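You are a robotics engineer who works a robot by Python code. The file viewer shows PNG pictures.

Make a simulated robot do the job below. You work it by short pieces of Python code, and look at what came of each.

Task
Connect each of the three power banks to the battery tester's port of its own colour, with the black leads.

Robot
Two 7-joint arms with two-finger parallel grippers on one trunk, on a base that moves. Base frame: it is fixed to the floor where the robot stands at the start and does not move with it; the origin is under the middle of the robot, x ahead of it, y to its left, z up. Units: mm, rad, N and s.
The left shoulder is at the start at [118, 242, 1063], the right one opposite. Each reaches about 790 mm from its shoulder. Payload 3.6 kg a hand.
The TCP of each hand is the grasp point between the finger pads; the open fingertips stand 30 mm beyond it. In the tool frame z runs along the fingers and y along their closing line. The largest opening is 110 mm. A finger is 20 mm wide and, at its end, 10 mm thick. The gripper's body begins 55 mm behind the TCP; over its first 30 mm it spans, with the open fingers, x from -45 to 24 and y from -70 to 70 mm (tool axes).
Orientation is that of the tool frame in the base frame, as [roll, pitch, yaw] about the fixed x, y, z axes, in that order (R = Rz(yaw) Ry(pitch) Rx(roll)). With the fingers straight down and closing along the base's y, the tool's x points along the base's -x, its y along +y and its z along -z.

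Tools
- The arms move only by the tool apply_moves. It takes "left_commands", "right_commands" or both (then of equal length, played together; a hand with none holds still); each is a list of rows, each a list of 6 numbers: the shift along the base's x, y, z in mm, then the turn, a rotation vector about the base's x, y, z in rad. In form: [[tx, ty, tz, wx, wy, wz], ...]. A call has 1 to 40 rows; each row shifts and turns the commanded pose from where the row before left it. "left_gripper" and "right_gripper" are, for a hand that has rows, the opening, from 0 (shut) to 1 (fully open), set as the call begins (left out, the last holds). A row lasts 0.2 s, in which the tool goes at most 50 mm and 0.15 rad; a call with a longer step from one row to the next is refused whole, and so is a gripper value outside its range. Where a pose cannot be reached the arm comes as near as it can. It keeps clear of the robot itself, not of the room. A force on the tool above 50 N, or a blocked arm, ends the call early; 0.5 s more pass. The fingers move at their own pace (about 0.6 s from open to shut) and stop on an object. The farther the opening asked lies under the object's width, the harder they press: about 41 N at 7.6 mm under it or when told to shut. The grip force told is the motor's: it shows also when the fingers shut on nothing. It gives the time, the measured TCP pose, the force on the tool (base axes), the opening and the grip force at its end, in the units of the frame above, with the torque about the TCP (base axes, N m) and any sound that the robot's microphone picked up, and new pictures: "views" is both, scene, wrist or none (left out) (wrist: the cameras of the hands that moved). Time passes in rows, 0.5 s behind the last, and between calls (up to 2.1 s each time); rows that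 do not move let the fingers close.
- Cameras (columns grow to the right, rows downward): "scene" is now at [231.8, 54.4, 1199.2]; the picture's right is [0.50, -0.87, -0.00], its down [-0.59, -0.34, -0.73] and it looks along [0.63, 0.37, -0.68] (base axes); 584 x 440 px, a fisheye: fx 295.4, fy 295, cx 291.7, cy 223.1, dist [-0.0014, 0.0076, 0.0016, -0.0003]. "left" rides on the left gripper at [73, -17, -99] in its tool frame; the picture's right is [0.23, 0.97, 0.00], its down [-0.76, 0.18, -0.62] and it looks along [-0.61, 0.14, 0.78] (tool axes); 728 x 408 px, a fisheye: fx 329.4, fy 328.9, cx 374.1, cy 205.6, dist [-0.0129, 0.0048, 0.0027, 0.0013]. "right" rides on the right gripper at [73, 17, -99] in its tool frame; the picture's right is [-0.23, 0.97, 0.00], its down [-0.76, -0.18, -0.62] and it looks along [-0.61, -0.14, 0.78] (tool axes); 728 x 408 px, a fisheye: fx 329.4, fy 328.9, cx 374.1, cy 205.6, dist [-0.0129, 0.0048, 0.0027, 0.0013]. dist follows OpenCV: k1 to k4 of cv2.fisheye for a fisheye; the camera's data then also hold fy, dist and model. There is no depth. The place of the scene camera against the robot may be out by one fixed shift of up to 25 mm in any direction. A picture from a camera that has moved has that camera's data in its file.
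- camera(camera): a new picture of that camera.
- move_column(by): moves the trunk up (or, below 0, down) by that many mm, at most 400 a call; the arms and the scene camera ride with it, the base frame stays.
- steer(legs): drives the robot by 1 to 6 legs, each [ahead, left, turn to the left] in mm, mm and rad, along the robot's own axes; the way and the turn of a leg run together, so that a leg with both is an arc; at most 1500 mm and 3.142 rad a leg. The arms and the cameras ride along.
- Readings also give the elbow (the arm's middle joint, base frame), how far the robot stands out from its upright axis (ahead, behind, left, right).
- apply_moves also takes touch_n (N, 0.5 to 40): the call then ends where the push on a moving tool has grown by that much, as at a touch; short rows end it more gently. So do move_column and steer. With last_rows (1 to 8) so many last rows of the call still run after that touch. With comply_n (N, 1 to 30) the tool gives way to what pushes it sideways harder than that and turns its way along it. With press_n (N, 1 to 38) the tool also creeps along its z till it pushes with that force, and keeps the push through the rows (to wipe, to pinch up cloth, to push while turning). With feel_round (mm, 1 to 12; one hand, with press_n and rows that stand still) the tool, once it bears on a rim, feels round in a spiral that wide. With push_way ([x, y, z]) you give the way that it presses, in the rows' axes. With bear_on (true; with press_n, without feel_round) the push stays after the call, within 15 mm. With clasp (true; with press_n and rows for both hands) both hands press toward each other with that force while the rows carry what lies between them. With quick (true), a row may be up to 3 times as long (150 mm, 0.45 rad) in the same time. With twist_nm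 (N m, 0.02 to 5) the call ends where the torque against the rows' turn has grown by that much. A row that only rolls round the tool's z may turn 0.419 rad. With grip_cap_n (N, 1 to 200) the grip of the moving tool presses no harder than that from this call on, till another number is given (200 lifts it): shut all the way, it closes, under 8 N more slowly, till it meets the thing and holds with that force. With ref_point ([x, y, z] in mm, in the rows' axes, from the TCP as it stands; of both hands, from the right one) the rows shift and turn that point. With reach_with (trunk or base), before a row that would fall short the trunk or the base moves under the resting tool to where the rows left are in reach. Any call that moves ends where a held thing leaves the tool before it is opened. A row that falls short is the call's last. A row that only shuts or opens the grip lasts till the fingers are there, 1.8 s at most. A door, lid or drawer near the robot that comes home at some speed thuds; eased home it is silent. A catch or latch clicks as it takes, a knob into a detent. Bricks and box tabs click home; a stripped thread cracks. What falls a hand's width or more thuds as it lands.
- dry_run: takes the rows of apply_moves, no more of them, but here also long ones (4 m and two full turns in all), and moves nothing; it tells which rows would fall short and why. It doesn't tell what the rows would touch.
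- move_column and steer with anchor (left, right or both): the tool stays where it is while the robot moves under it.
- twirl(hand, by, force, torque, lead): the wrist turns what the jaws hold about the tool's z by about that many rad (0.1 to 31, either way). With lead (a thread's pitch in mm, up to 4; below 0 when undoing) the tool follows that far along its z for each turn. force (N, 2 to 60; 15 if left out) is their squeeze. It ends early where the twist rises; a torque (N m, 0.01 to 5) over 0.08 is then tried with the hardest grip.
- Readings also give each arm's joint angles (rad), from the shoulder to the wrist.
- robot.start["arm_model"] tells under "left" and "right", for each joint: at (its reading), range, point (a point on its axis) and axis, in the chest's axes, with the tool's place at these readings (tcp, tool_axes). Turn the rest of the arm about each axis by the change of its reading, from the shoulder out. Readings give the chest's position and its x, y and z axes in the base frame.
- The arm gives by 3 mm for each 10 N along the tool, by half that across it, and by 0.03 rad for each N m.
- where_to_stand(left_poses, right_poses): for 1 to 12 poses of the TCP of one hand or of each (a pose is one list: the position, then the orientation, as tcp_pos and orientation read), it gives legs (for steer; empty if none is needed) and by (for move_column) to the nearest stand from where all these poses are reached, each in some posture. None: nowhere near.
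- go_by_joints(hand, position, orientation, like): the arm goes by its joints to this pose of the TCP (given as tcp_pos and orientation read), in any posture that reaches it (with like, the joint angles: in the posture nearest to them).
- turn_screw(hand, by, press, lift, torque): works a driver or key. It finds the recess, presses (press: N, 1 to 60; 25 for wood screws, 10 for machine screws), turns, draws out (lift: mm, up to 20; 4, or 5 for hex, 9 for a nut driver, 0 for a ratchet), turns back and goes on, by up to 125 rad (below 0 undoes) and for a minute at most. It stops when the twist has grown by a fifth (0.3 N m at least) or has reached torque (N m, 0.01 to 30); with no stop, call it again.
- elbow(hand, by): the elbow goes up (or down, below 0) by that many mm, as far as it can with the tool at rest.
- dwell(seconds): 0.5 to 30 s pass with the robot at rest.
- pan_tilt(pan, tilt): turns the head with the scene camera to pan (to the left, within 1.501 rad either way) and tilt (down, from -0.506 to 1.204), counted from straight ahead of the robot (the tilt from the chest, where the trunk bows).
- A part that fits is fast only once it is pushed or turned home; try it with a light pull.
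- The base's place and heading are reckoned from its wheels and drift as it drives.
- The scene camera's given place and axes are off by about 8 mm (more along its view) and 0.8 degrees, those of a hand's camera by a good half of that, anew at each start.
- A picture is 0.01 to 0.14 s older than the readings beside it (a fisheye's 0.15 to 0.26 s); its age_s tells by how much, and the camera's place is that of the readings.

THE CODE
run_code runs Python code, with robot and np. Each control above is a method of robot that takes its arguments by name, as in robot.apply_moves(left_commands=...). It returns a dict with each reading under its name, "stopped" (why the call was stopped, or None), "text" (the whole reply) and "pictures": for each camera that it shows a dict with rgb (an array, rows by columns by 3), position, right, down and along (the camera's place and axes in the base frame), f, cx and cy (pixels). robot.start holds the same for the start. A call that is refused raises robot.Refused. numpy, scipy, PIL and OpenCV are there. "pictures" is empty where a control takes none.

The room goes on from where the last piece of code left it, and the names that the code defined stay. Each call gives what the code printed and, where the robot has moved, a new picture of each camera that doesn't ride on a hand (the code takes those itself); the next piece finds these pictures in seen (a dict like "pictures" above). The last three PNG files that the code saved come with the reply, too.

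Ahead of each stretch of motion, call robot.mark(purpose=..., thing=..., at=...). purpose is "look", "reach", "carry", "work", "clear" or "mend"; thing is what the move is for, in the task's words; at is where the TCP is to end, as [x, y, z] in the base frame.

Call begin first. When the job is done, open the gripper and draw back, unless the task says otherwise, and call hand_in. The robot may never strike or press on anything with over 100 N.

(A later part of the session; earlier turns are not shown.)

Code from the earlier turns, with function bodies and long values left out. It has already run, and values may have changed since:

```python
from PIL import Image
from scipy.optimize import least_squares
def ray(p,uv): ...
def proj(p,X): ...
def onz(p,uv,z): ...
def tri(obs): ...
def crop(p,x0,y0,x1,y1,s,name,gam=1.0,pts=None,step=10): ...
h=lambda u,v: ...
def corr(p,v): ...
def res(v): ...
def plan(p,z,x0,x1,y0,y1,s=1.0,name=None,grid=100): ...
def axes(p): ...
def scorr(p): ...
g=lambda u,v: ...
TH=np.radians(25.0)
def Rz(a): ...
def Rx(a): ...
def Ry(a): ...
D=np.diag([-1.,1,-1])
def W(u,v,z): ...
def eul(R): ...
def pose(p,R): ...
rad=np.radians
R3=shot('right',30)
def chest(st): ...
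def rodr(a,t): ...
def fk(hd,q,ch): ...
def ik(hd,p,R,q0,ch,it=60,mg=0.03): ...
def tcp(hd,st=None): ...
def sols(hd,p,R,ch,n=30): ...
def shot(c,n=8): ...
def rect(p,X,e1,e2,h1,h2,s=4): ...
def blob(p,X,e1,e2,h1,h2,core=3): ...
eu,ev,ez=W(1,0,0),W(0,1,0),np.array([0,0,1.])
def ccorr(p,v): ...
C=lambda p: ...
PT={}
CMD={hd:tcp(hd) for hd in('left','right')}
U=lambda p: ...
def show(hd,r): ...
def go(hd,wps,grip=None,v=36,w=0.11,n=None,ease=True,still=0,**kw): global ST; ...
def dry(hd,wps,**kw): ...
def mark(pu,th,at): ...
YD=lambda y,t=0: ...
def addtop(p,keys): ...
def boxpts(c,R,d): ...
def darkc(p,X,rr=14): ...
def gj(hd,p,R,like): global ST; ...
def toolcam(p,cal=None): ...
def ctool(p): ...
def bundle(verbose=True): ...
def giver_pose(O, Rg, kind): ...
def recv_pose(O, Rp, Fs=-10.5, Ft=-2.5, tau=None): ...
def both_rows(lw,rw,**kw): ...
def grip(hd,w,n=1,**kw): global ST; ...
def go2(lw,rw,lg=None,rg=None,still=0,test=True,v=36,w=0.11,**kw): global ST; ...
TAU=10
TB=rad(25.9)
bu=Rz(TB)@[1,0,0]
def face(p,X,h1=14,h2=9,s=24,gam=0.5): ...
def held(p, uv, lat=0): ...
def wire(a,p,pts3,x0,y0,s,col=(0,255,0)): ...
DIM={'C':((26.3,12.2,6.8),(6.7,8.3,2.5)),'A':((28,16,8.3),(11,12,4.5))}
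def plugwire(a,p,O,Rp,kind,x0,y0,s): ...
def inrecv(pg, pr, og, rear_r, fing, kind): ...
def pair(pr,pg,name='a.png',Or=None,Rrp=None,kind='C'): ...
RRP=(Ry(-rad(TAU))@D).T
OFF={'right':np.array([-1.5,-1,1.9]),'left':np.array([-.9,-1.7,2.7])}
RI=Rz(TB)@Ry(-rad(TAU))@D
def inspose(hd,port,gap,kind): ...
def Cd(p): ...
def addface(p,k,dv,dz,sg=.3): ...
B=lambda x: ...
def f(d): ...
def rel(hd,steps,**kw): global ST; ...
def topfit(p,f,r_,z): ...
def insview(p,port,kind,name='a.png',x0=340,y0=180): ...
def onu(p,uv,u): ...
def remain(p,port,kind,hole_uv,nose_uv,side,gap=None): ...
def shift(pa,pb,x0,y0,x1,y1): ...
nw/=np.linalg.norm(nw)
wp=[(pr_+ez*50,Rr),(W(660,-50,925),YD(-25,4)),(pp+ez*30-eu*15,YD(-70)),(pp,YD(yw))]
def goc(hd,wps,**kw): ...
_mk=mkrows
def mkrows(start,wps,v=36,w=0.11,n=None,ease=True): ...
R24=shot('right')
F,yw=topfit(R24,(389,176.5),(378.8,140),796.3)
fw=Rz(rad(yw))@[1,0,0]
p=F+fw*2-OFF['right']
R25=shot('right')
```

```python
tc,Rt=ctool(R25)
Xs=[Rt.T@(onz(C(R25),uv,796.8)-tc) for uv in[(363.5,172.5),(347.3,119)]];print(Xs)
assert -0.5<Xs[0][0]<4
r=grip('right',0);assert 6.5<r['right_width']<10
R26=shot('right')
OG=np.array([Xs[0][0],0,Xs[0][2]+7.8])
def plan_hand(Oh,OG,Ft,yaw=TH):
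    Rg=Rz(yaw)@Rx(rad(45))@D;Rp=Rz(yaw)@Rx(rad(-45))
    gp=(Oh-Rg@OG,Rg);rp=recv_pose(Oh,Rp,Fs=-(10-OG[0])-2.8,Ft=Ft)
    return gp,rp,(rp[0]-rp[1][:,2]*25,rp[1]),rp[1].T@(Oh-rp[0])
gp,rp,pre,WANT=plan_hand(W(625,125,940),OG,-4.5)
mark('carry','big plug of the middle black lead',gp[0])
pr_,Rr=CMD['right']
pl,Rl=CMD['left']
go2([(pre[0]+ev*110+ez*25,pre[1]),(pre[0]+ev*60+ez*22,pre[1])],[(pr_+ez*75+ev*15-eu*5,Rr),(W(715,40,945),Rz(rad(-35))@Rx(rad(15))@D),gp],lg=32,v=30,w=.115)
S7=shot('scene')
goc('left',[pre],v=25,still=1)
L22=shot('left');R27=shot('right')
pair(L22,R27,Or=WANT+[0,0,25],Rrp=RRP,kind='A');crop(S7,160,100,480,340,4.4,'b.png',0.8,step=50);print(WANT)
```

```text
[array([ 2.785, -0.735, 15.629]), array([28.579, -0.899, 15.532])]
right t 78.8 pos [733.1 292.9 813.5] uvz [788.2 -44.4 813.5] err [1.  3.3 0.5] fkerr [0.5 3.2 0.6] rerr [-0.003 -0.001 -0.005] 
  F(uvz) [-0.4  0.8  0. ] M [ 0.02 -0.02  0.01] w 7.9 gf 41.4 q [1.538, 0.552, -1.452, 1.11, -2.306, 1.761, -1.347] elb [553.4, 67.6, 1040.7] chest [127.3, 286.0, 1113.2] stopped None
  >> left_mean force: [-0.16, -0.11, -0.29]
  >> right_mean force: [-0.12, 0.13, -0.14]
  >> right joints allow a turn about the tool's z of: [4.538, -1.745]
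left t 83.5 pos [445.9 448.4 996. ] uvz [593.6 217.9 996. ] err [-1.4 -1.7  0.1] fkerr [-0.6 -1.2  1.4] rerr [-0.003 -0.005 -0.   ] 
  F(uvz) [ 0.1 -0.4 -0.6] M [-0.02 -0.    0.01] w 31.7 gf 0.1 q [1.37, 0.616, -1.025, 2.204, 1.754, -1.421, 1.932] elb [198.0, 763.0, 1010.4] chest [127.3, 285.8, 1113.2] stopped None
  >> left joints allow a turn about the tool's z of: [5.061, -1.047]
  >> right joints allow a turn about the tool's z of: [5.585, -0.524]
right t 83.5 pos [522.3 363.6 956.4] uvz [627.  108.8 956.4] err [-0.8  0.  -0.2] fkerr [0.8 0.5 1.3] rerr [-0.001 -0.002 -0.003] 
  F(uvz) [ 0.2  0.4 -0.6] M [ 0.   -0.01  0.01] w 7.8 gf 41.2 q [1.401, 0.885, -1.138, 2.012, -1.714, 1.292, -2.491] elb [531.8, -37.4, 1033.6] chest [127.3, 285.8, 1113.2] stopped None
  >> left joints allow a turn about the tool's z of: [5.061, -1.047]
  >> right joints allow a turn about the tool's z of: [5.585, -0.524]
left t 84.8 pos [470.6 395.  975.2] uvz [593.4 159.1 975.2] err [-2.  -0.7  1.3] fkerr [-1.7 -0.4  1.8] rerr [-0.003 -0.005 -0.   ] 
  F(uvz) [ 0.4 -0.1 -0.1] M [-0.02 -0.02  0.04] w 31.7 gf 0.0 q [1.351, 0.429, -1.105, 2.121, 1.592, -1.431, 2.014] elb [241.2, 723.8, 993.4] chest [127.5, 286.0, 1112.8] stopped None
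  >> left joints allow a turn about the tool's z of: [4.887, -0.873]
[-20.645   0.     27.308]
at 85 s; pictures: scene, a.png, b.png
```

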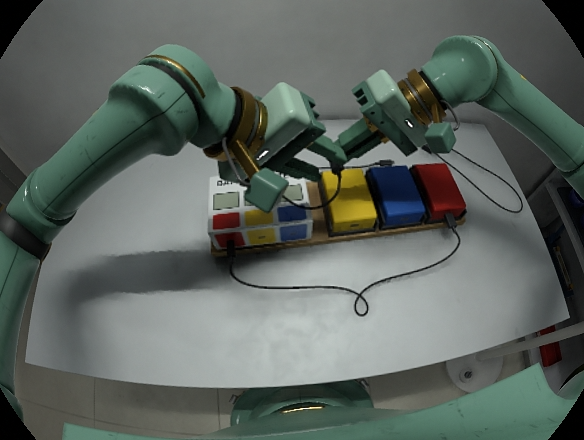

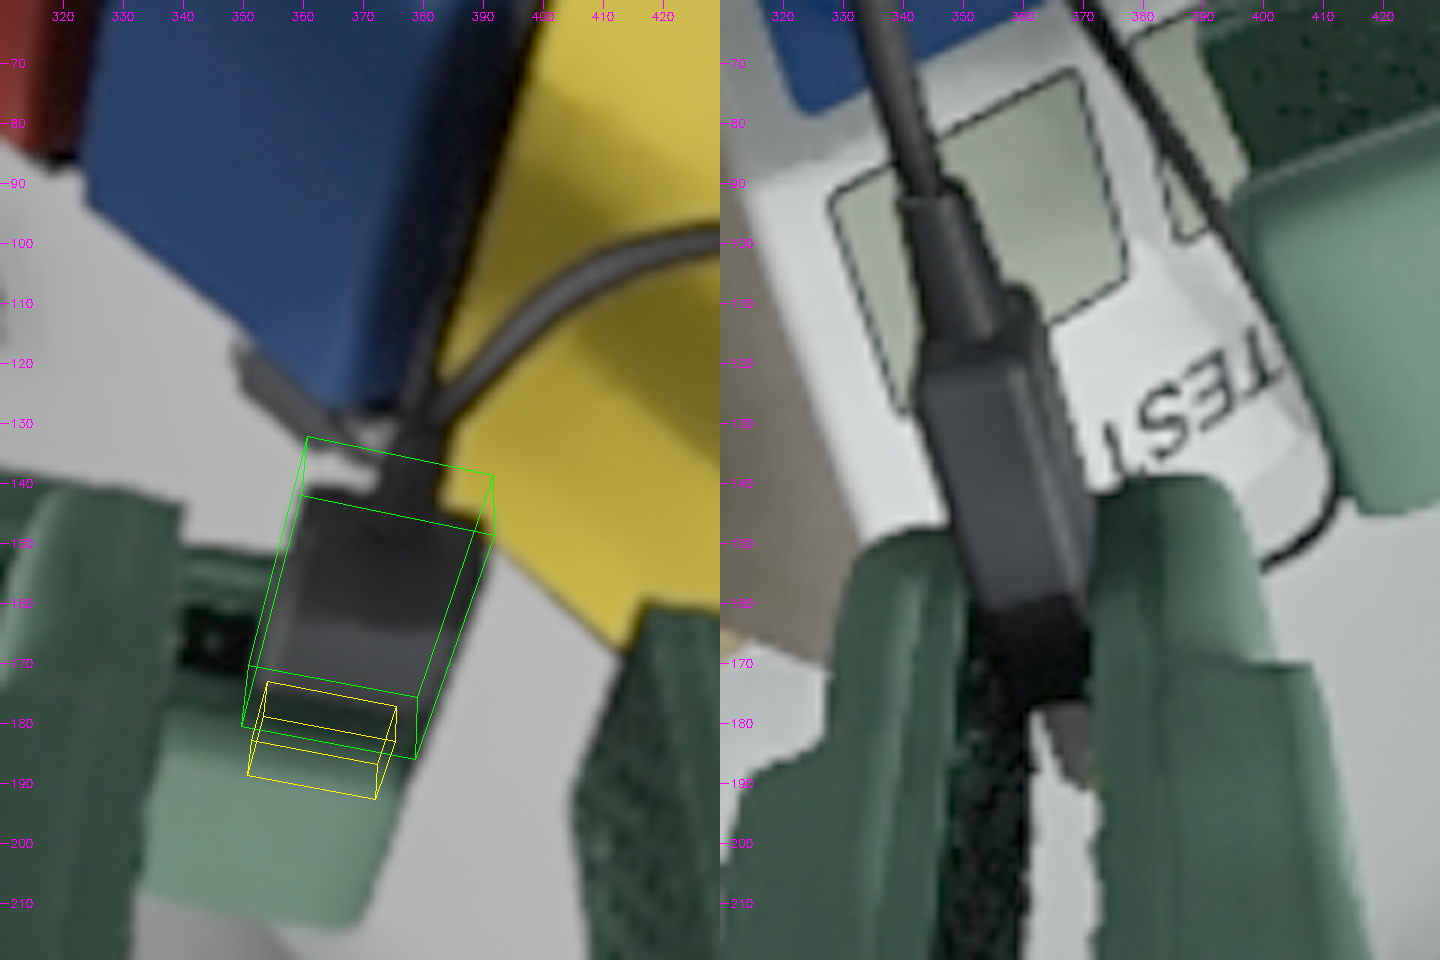

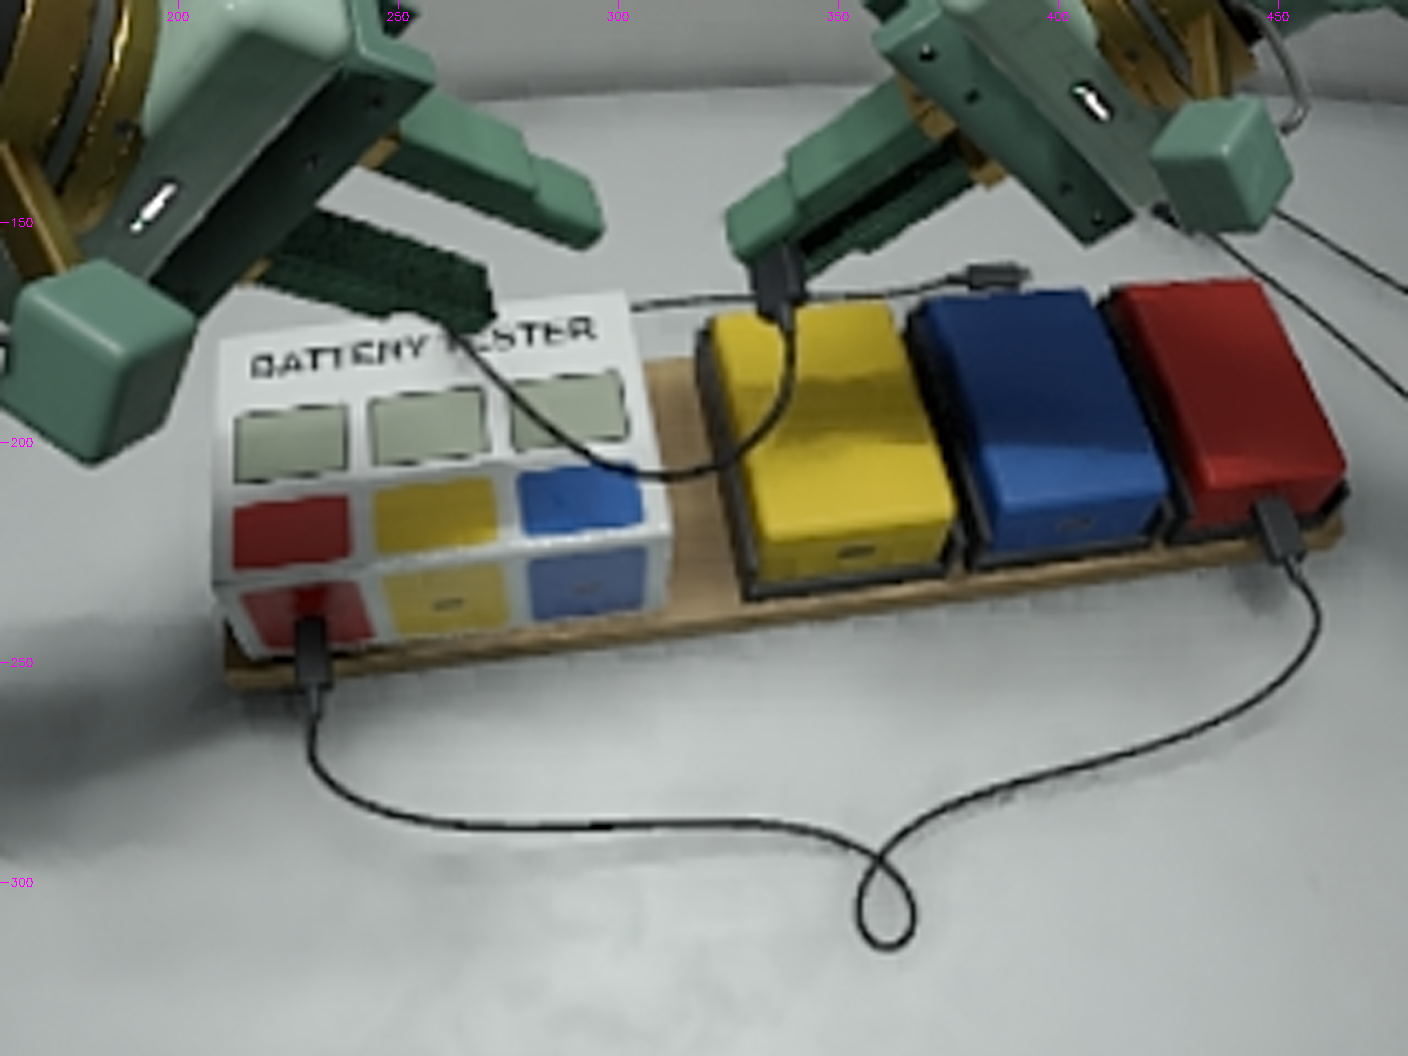

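```python
def fingerview(pg,pr,w,name='a.png',x0=350,y0=25):
    tr,Rr_=ctool(pr);pts=[proj(C(pg),tr+Rr_@np.array([x,y*(w/2+.85),29.6])) for x in(9.8,-9.8) for y in(1,-1)];print(np.round(pts,1).tolist())
    crop(pg,x0,y0,x0+110,y0+135,8,name,0.55,pts)
fingerview(R27,L22,31.7,x0=335)
Image.fromarray(np.hstack([crop(R26,325,80,395,200,8,None,0.55),crop(R27,325,80,395,200,8,None,0.55)])).save('b.png')
```

```text
[[381.4, 69.7], [384.3, 94.7], [398.2, 107.9], [404.9, 141.5]]
at 85 s; pictures: a.png, b.png
```

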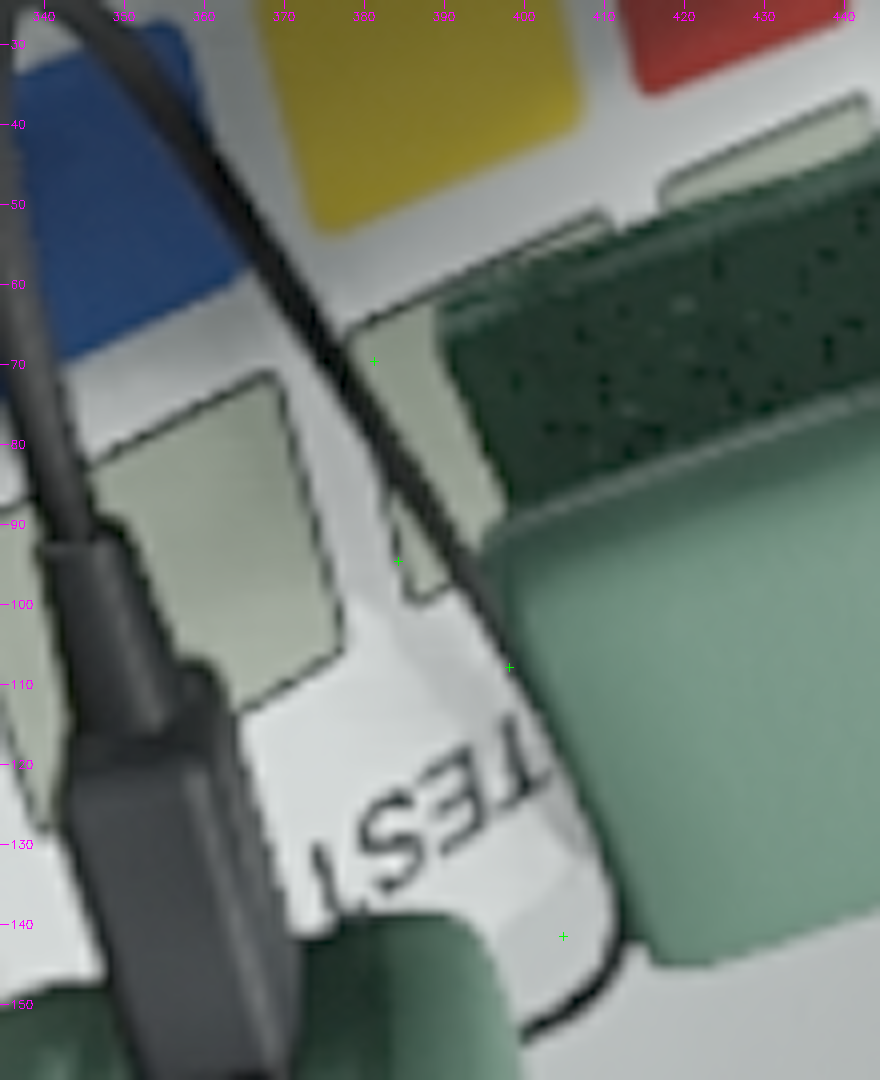

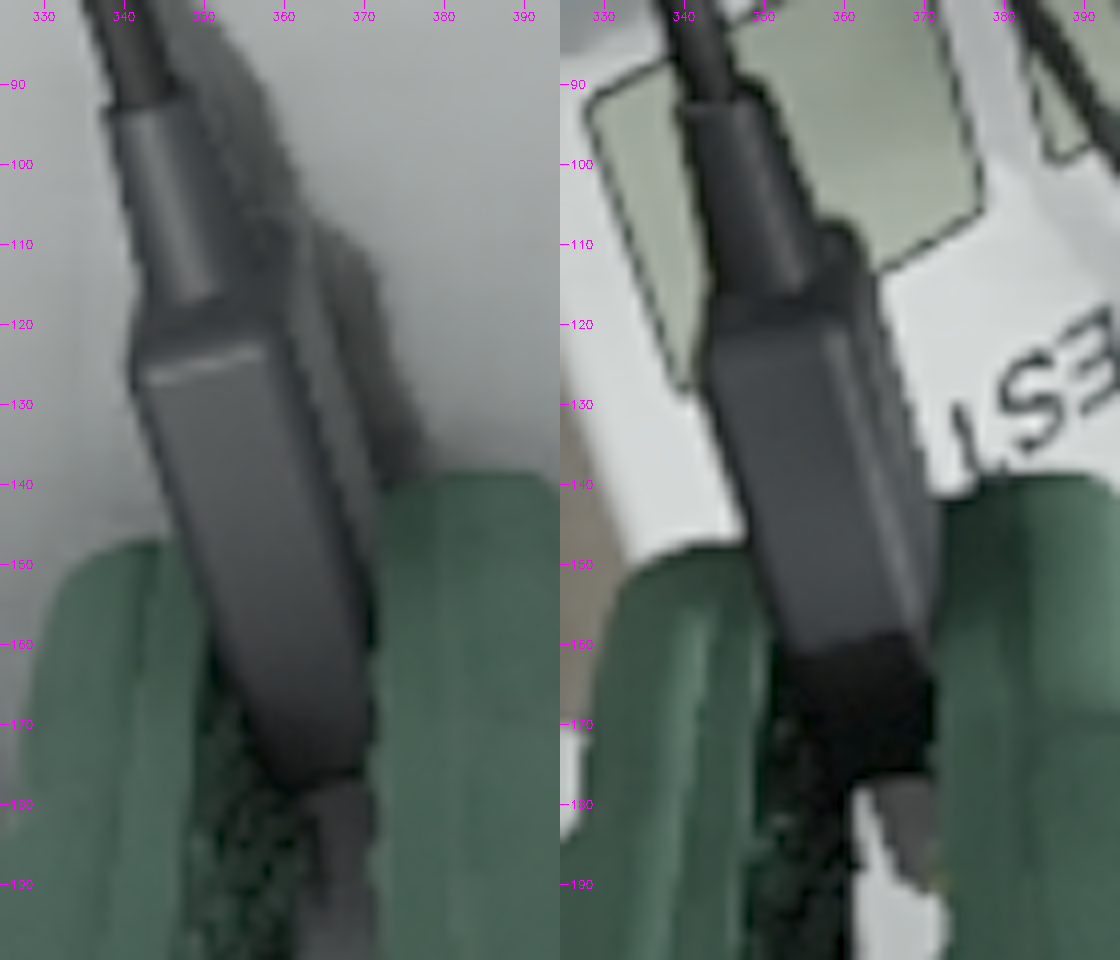

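```python
OG=np.array([0.8,0,23.4])
Or=inrecv(R27,L22,OG,(374.8,143),[(np.array([9.8,16.7,29.8]),(389,66.5)),(np.array([9.8,-16.7,29.8]),(393.5,91))],'A')
WANT=np.array([-22.2,0,27.5]);print(Or,Or-WANT)
dd=Or-WANT+[1.2,0,-1.0];print(dd)
assert np.abs(dd-[0,0,25]).max()<6
p=CMD['left'][0]+CMD['left'][1]@dd
mark('reach','big plug of the middle black lead',p)
go('left',[(p,CMD['left'][1])],v=7,touch_n=4)
L23=shot('left');R28=shot('right');pair(L23,R28,Or=WANT,Rrp=RRP,kind='A')
```

```text
delta [-1.982  3.76   0.503] [ 1.112 -2.208 -0.783 -0.129 -0.574 -1.074 -0.198  0.376  0.05 ]
[-25.025   0.881  55.362] [-2.825  0.881 27.862]
[-1.625  0.881 26.862]
left t 86.6 pos [484.9 381.5 955.9] uvz [600.7 140.8 955.9] err [-1.  -0.6  1.1] fkerr [-0.8 -0.3  1.5] rerr [-0.003 -0.005 -0.   ] 
  F(uvz) [ 0.4 -0.3  0. ] M [-0.    0.01 -0.02] w 31.7 gf 0.0 q [1.314, 0.375, -1.133, 2.058, 1.522, -1.403, 1.981] elb [243.4, 710.7, 981.7] chest [127.4, 286.0, 1112.9] stopped None
  >> left joints allow a turn about the tool's z of: [4.887, -0.873]
at 87 s; pictures: scene, a.png
```

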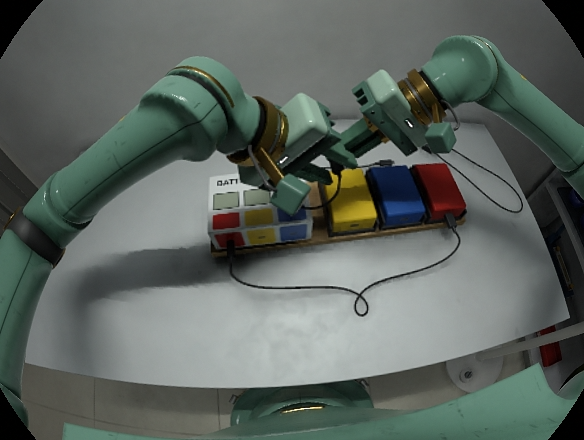

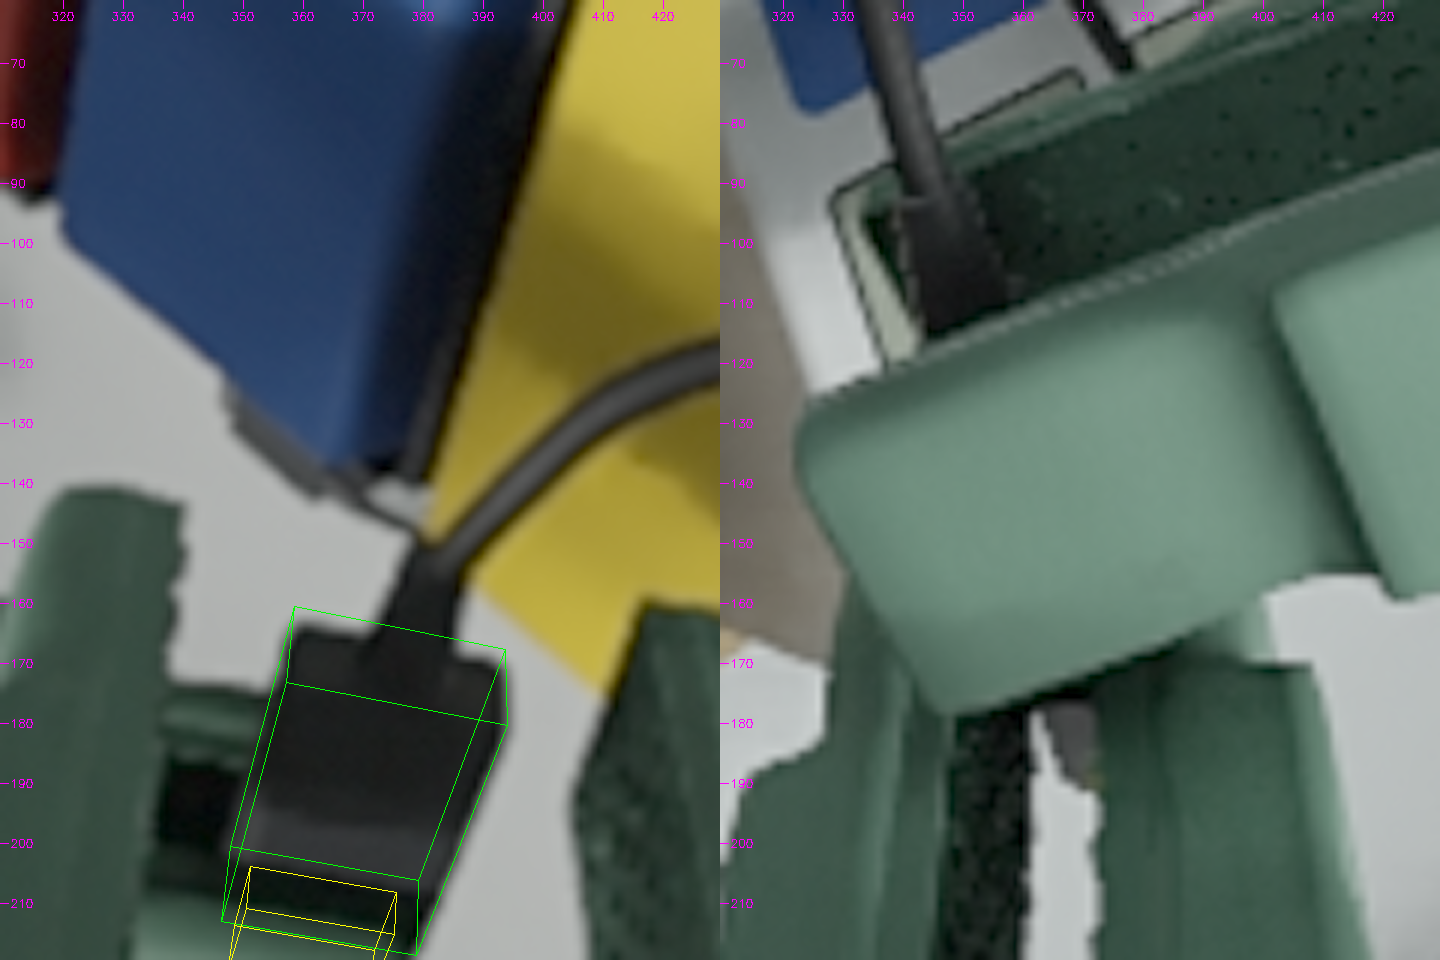

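```python
mark('carry','big plug of the middle black lead',CMD['left'][0])
r=grip('left',0);assert 13<r['left_width']<18
r=grip('right',22)
OR=np.array([-23.8,0,27.3]);OFF['left']=np.mean([ctool(L23)[0]-CMD['left'][0],ctool(L22)[0]-pre[0]],0);print(OFF)
pi=inspose('left',PT['by'],6,'A');print(U(pi))
pl,Rl=CMD['left'];pr_,Rr=CMD['right']
rw=[(pr_-Rr[:,2]*25+eu*5,Rr),(W(610,10,965),Rr),(W(585,-55,905),Rz(TH)@Rx(rad(50))@D)]
lw=[(pl-eu*22,Rl),(W(535,112,905),Rz(TH)@Rx(rad(-20))@Ry(-rad(TAU))@D),(pi-bu*10+ez*12,RI),(pi,RI)]
mark('carry','big plug of the middle black lead to the yellow power bank',pi)
go2(lw,rw,v=20,w=.1,still=1)
L24=shot('left',16);R29=shot('right',16);S8=shot('scene')
insview(L24,PT['by'],'A',x0=335,y0=190);crop(R29,0,0,728,408,2,'b.png',0.7,step=50);crop(L24,0,0,728,408,2,'c.png',0.7,step=50)
```

```text
left t 87.1 pos [485.  381.3 955. ] uvz [600.7 140.6 955. ] err [-0.9 -0.8  0.2] fkerr [-0.1  0.3  1.3] rerr [-0.003 -0.005 -0.   ] 
  F(uvz) [ 0.3  0.3 -0.2] M [0.01 0.02 0.01] w 15.5 gf 41.0 q [1.316, 0.375, -1.133, 2.054, 1.527, -1.405, 1.979] elb [243.4, 710.7, 981.7] chest [127.4, 285.9, 1112.9] stopped None
  >> left_mean force: [-0.34, -0.31, -0.07]
  >> right_mean force: [0.37, -0.15, 0.24]
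  >> left joints allow a turn about the tool's z of: [4.887, -0.873]
right t 87.7 pos [522.6 365.1 956.6] uvz [627.9 110.  956.6] err [-0.5  1.5  0. ] fkerr [-0.4  1.6  0.1] rerr [-0.005  0.001 -0.002] 
  F(uvz) [-0.7 -0.7  0.4] M [-0.02  0.01  0.02] w 21.8 gf 0.0 q [1.401, 0.881, -1.14, 2.012, -1.716, 1.293, -2.484] elb [532.8, -36.9, 1036.2] chest [127.4, 286.0, 1112.9] stopped None
  >> left_mean force: [-0.25, 0.0, -0.27]
  >> right_mean force: [0.32, -0.07, 0.27]
  >> right joints allow a turn about the tool's z of: [5.585, -0.524]
{'right': array([ 0.8,  1.3, -0.3]), 'left': array([-1.979, -3.044,  2.021])}
[539.391  88.859 847.505]
right hand would fall short: row 11, 12 (row 11: joint 7 at its end (1 is at the shoulder); short by 16.0 mm and 0.017 rad; another posture of the arm reaches the last pose; with reach_with the robot looks for a place from which the rows are in reach)
Traceback (most recent call last):
  File "code63", line 11, in <module>
    go2(lw,rw,v=20,w=.1,still=1)
    ~~~^^^^^^^^^^^^^^^^^^^^^^^^^
  File "code22", line 7, in go2
    if 'every row' not in t:print(t);raise RuntimeError('short')
                                     ^^^^^^^^^^^^^^^^^^^^^^^^^^^
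RuntimeError: short
at 88 s; pictures: scene
```

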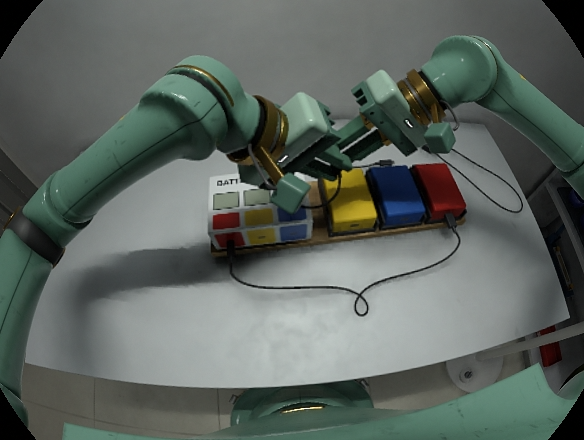

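```python
for cand in[(W(590,-40,910),Rz(TH-rad(5))@Rx(rad(40))@D),(W(590,-45,905),Rz(TH-rad(10))@Rx(rad(32))@D),(W(590,-60,905),Rz(TH-rad(15))@Rx(rad(25))@D)]:
    rw=[(pr_-Rr[:,2]*25+eu*5,Rr),(W(610,20,965),Rr),cand]
    t=robot.dry_run(**both_rows(lw,rw,v=20,w=.1))['text'];print(t)
    if 'every' in t:break
go2(lw,rw,v=20,w=.1,still=1)
L24=shot('left',16);R29=shot('right',16);S8=shot('scene')
insview(L24,PT['by'],'A',x0=335,y0=190);crop(R29,0,0,728,408,2,'b.png',0.7,step=50);crop(L24,0,0,728,408,2,'c.png',0.7,step=50)
```

```text
every row is in reach
left t 90.3 pos [449.  306.7 848.3] uvz [536.5  88.2 848.3] err [-2.3 -1.8  0.8] fkerr [-2.1 -2.   1. ] rerr [-0.001 -0.002 -0.001] 
  F(uvz) [-0.1 -0.4 -0.7] M [ 0.02 -0.01  0.01] w 15.5 gf 41.4 q [1.618, -0.154, -1.658, 1.682, 1.845, -1.925, 2.478] elb [342.3, 571.8, 1050.4] chest [127.3, 284.7, 1112.2] stopped None
  >> left joints allow a turn about the tool's z of: [5.76, -0.524]
  >> right joints allow a turn about the tool's z of: [5.76, -0.175]
right t 90.3 pos [551.8 213.4 910.3] uvz [590.3 -39.8 910.3] err [0.2 0.3 0.3] fkerr [ 0.5 -0.3 -0.1] rerr [ 0.003 -0.002  0.001] 
  F(uvz) [0.2 0.7 0.6] M [-0.01  0.    0.01] w 21.8 gf 0.0 q [1.206, 1.344, -1.093, 2.101, -1.55, 1.244, -2.808] elb [457.0, -158.7, 1067.9] chest [127.3, 284.7, 1112.2] stopped None
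  >> left joints allow a turn about the tool's z of: [5.76, -0.524]
  >> right joints allow a turn about the tool's z of: [5.76, -0.175]
camoff [-3.084 -2.544  2.41 ] port-O [14.473 -0.937 -0.392]
at 90 s; pictures: scene, a.png, b.png, c.png
```

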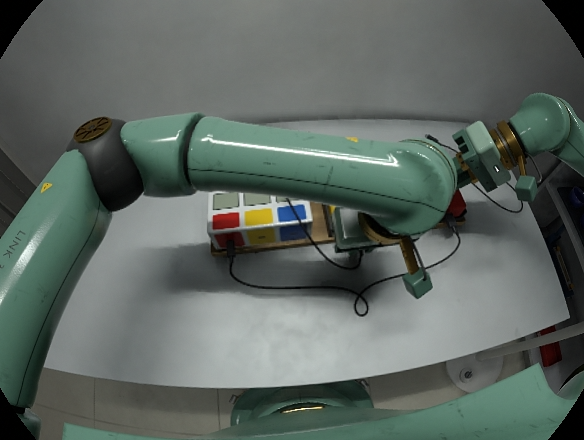

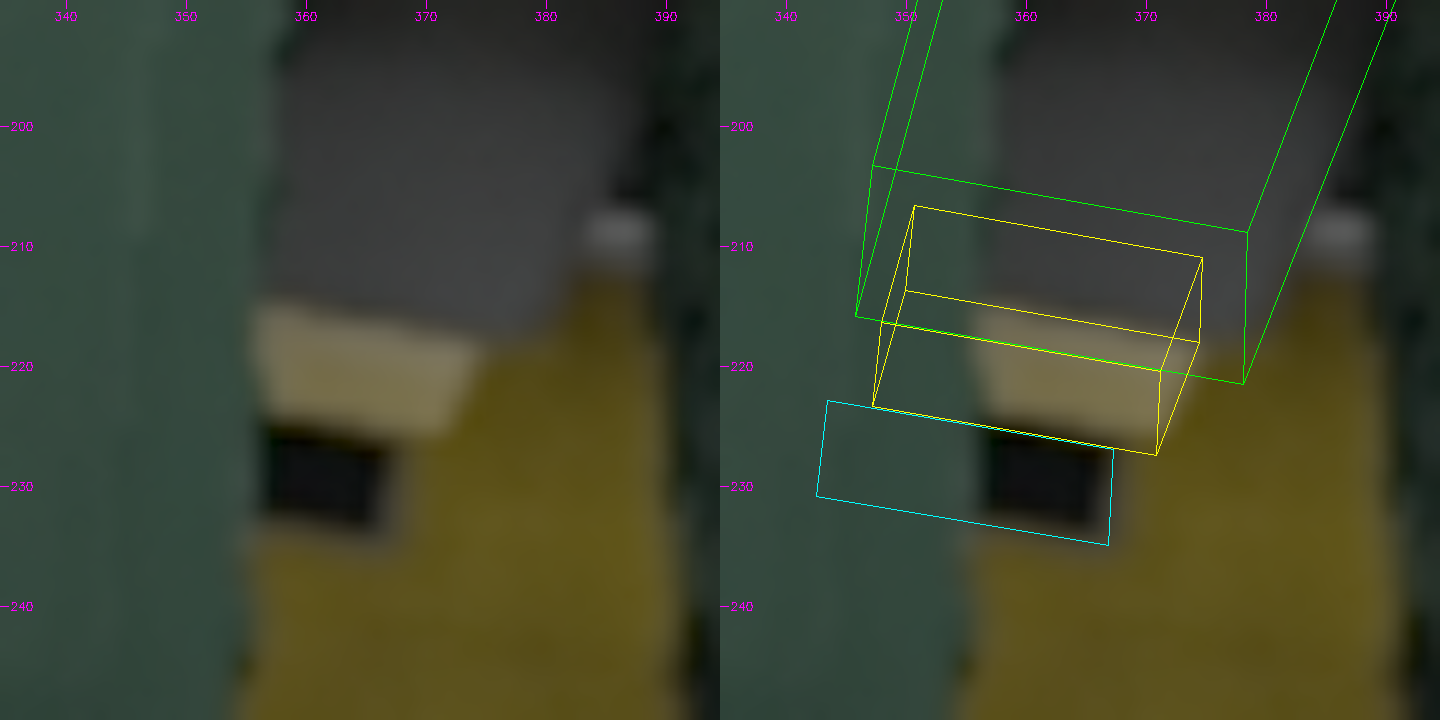

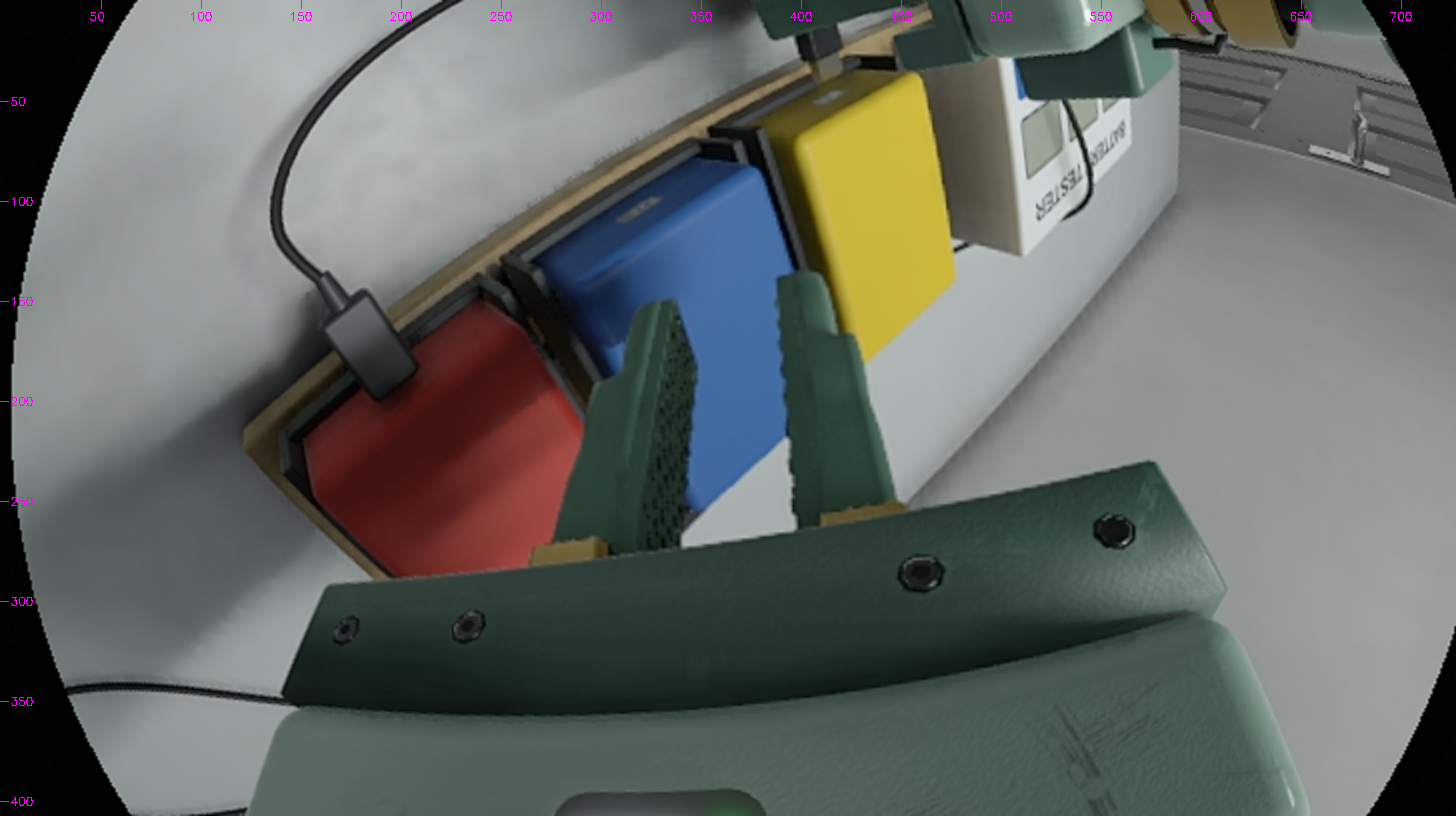

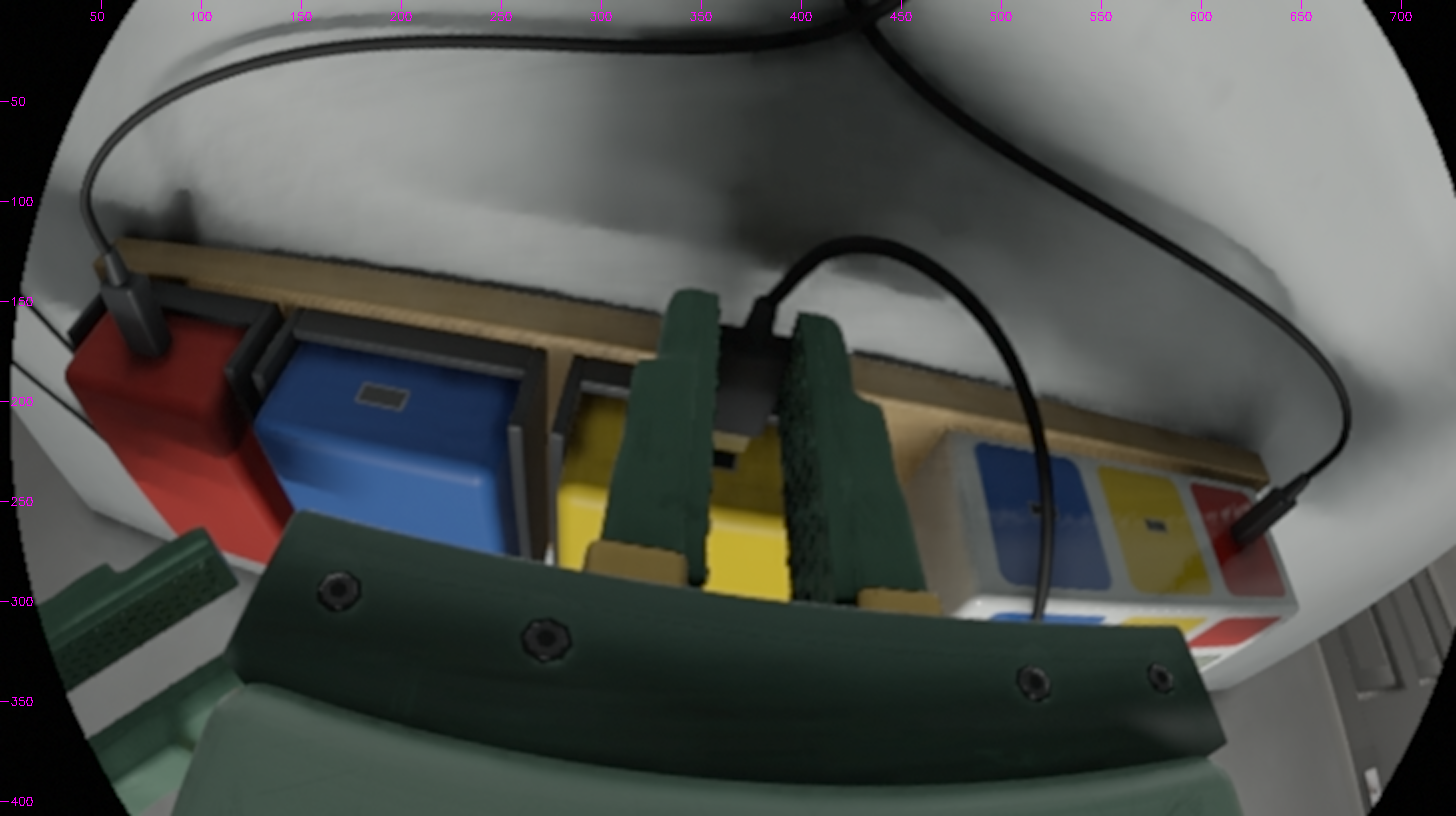

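```python
def sideview(ps,pr,port,kind,name='a.png',s=14):
    t_,R_=ctool(pr);Oc=t_+R_@OR;c=proj(C(ps),port-bu*6).astype(int);x0,y0=max(c[0]-25,0),max(c[1]-27,0)
    a=crop(ps,x0,y0,x0+50,y0+50,s,None,0.7);a2=a.copy();plugwire(a2,C(ps),Oc,R_@RRP,kind,x0,y0,s)
    wire(a2,C(ps),boxpts(port,Rz(TB),(0,9,3.2) if kind=='C' else (0,12.7,5.2)),x0,y0,s,(0,255,255));Image.fromarray(np.hstack([a,a2])).save(name)
sideview(R29,L24,PT['by'],'A')
```

```text
at 90 s; pictures: a.png
```

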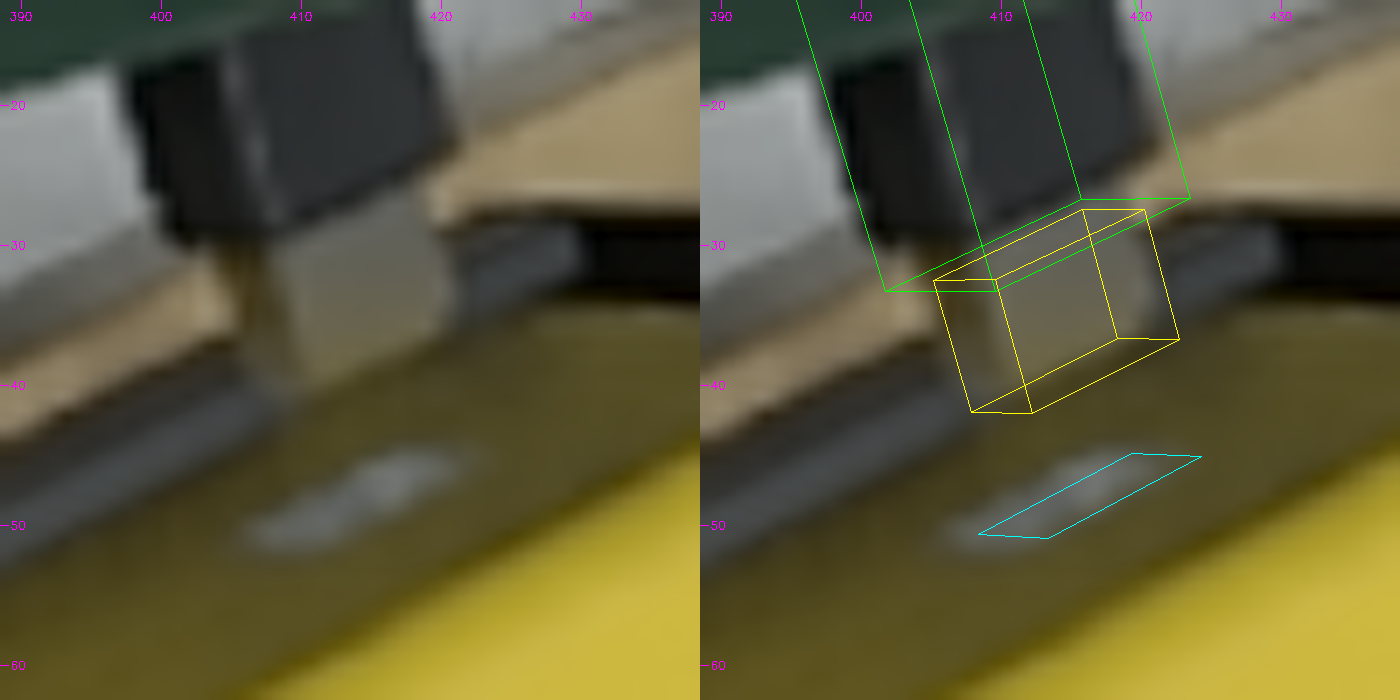

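```python
def offs(pr,ps,port,kind,n_r,p_r,n_s,p_s):
    t_,R_=ctool(pr);N=t_+R_@OR+(R_@RRP)[:,0]*DIM[kind][1][0]
    def f(d):return np.r_[proj(C(pr),port+d)-proj(C(pr),port)-np.subtract(p_r,n_r),(proj(C(ps),port+d)-proj(C(ps),port)-np.subtract(p_s,n_s))*.7]
    o=least_squares(f,np.zeros(3));d=B(port+o.x-N);print('tip to slot',d,'res',o.fun);return d
d=offs(L24,R29,PT['by'],'A',(.7,-1.3),(-.4,-.9),(-1.2,-1.6),(-2.3,0))
mark('work','big plug into the yellow power bank',CMD['left'][0]+Rz(TB)@(d+[8.5,0,0]))
r=rel('left',[(1.5,d[1]*.6,d[2]*.6),(2.5,d[1]*.4,d[2]*.4),(d[0]-5.5,0,0),(0,0,0),(0,0,0)])
L25=shot('left',12);R30=shot('right',12);insview(L25,PT['by'],'A',x0=335,y0=190);sideview(R30,L25,PT['by'],'A','b.png')
```

```text
tip to slot [ 8.09  -1.348 -1.115] res [-0.063 -0.154  0.329  0.09 ]
left t 91.4 pos [456.7 309.8 847.6] uvz [544.8  87.8 847.6] err [-1.1 -0.4  1.2] fkerr [-0.6 -1.9  1.7] rerr [-0.002 -0.    -0.001] 
  F(uvz) [-1.6 -0.4  0.3] M [-0.01  0.06  0.02] w 15.5 gf 40.7 q [1.613, -0.155, -1.651, 1.653, 1.838, -1.922, 2.449] elb [339.8, 573.9, 1048.4] chest [127.3, 284.6, 1112.2] stopped None
  >> left_mean force: [-0.95, -0.43, -0.27]
  >> right_mean force: [0.0, 0.13, 0.07]
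  >> left joints allow a turn about the tool's z of: [5.585, -0.524]
  moved [ 8.281 -0.575 -0.7  ]
camoff [-1.497 -3.679  2.284] port-O [6.956 2.14  0.855]
at 91 s; pictures: scene, a.png, b.png
```

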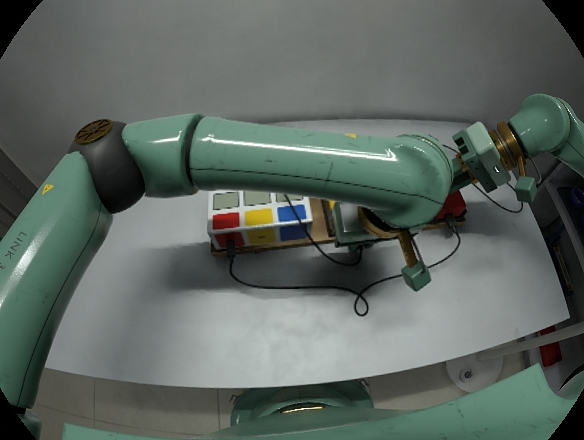

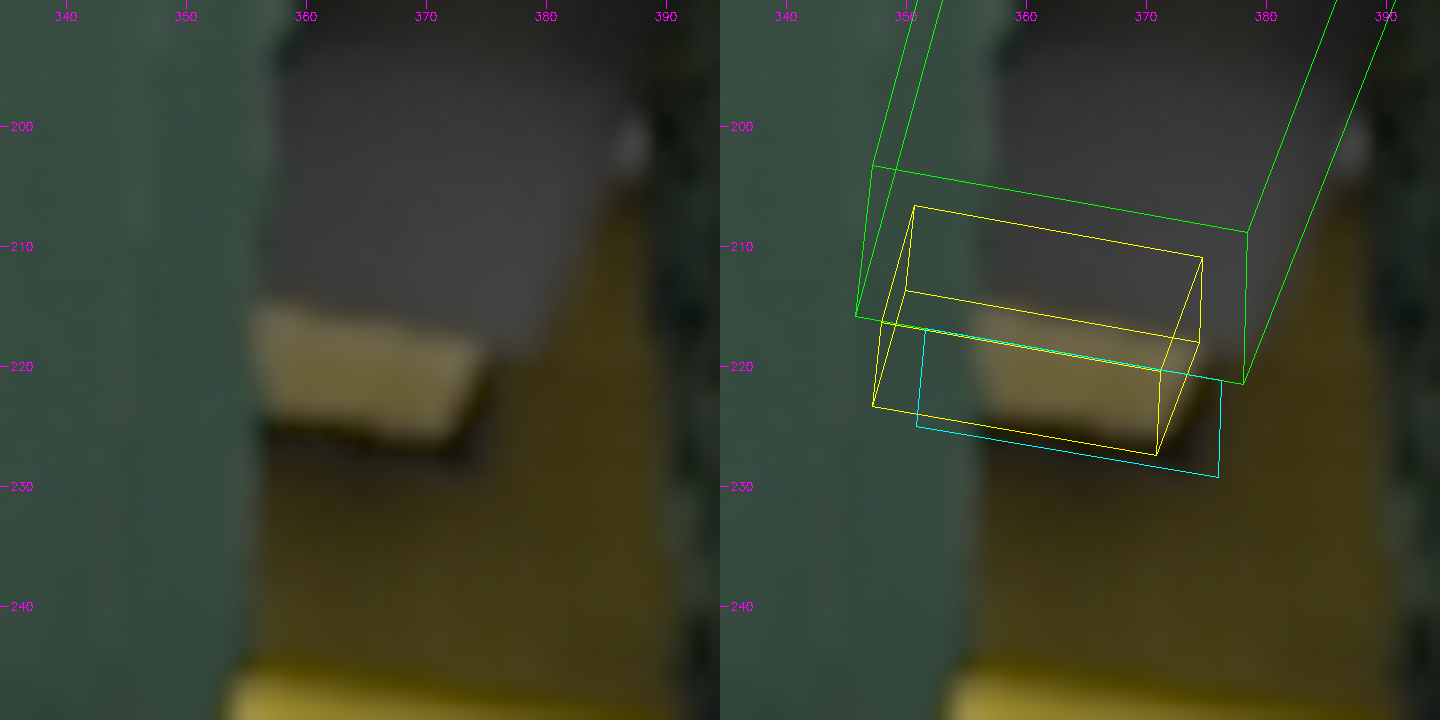

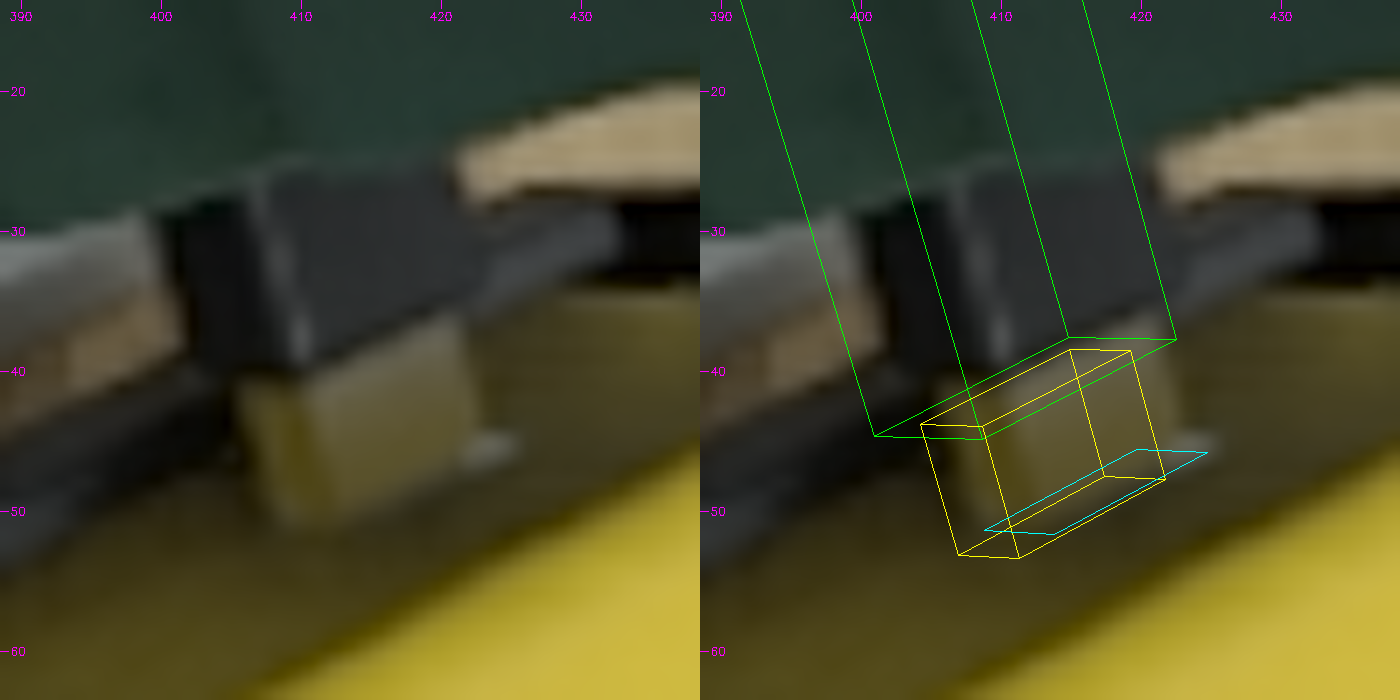

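```python
def mf(hd,r):return B(r.get(hd+'_mean force',r[hd+'_contact_force']))
s0=tcp('left')[0]
r=rel('left',[(0.3,0.4,-0.1),(1.3,0,0),(1.3,0,0),(1.3,0,0),(0,0,0),(0,0,0)]);f_=mf('left',r);print(f_)
L26=shot('left',8);R31=shot('right',8);sh=shift(R30,R31,397,22,422,42);print(sh)
if sh[1]>1.8:
    r=rel('left',[(1,f_[1]*.2,f_[2]*.2)]+[(1.6,0,0)]*6+[(0,0,0)]*2,touch_n=16);print(mf('left',r),B(tcp('left')[0]-s0))
    L26=shot('left',8);R31=shot('right',8)
insview(L26,PT['by'],'A',x0=335,y0=190);sideview(R31,L26,PT['by'],'A','b.png')
```

```text
left t 92.7 pos [458.1 311.2 848.3] uvz [546.7  88.4 848.3] err [-3.3 -1.2  2. ] fkerr [-2.5 -2.9  1.8] rerr [-0.     0.004  0.002] 
  F(uvz) [-6.   0.8 -0.3] M [0.02 0.17 0.06] w 15.5 gf 40.9 q [1.613, -0.154, -1.649, 1.642, 1.843, -1.92, 2.436] elb [343.6, 571.7, 1050.9] chest [126.8, 284.5, 1112.3] stopped None
  >> left_mean force: [-5.28, -1.49, -0.09]
  >> right_mean force: [-0.6, -0.23, 0.31]
  >> left joints allow a turn about the tool's z of: [5.585, -0.524]
  moved [1.871 0.648 0.7  ]
[-5.4    0.966 -0.09 ]
[1.493 2.657]
left t 94.7 pos [463.9 314.3 848. ] uvz [553.3  88.8 848. ] err [-7.  -2.9  1.7] fkerr [-6.  -2.4  1. ] rerr [-0.006  0.01   0.001] 
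  F(uvz) [-14.4   3.2   1.6] M [0.04 0.27 0.1 ] w 15.5 gf 40.9 q [1.59, -0.147, -1.627, 1.616, 1.838, -1.936, 2.405] elb [341.8, 573.6, 1046.0] chest [125.5, 285.9, 1112.3] stopped None
  >> left_mean force: [-13.64, -2.96, 1.12]
  >> right_mean force: [0.19, 0.04, 0.03]
  >> left joints allow a turn about the tool's z of: [5.585, -0.698]
  >> heard: snap
  moved [ 6.572  0.255 -0.3  ]
[-13.563   3.295   1.12 ] [8.442 0.903 0.4  ]
camoff [-6.531 -4.807  3.031] port-O [-2.597  0.349  0.502]
at 95 s; pictures: scene, a.png, b.png
```

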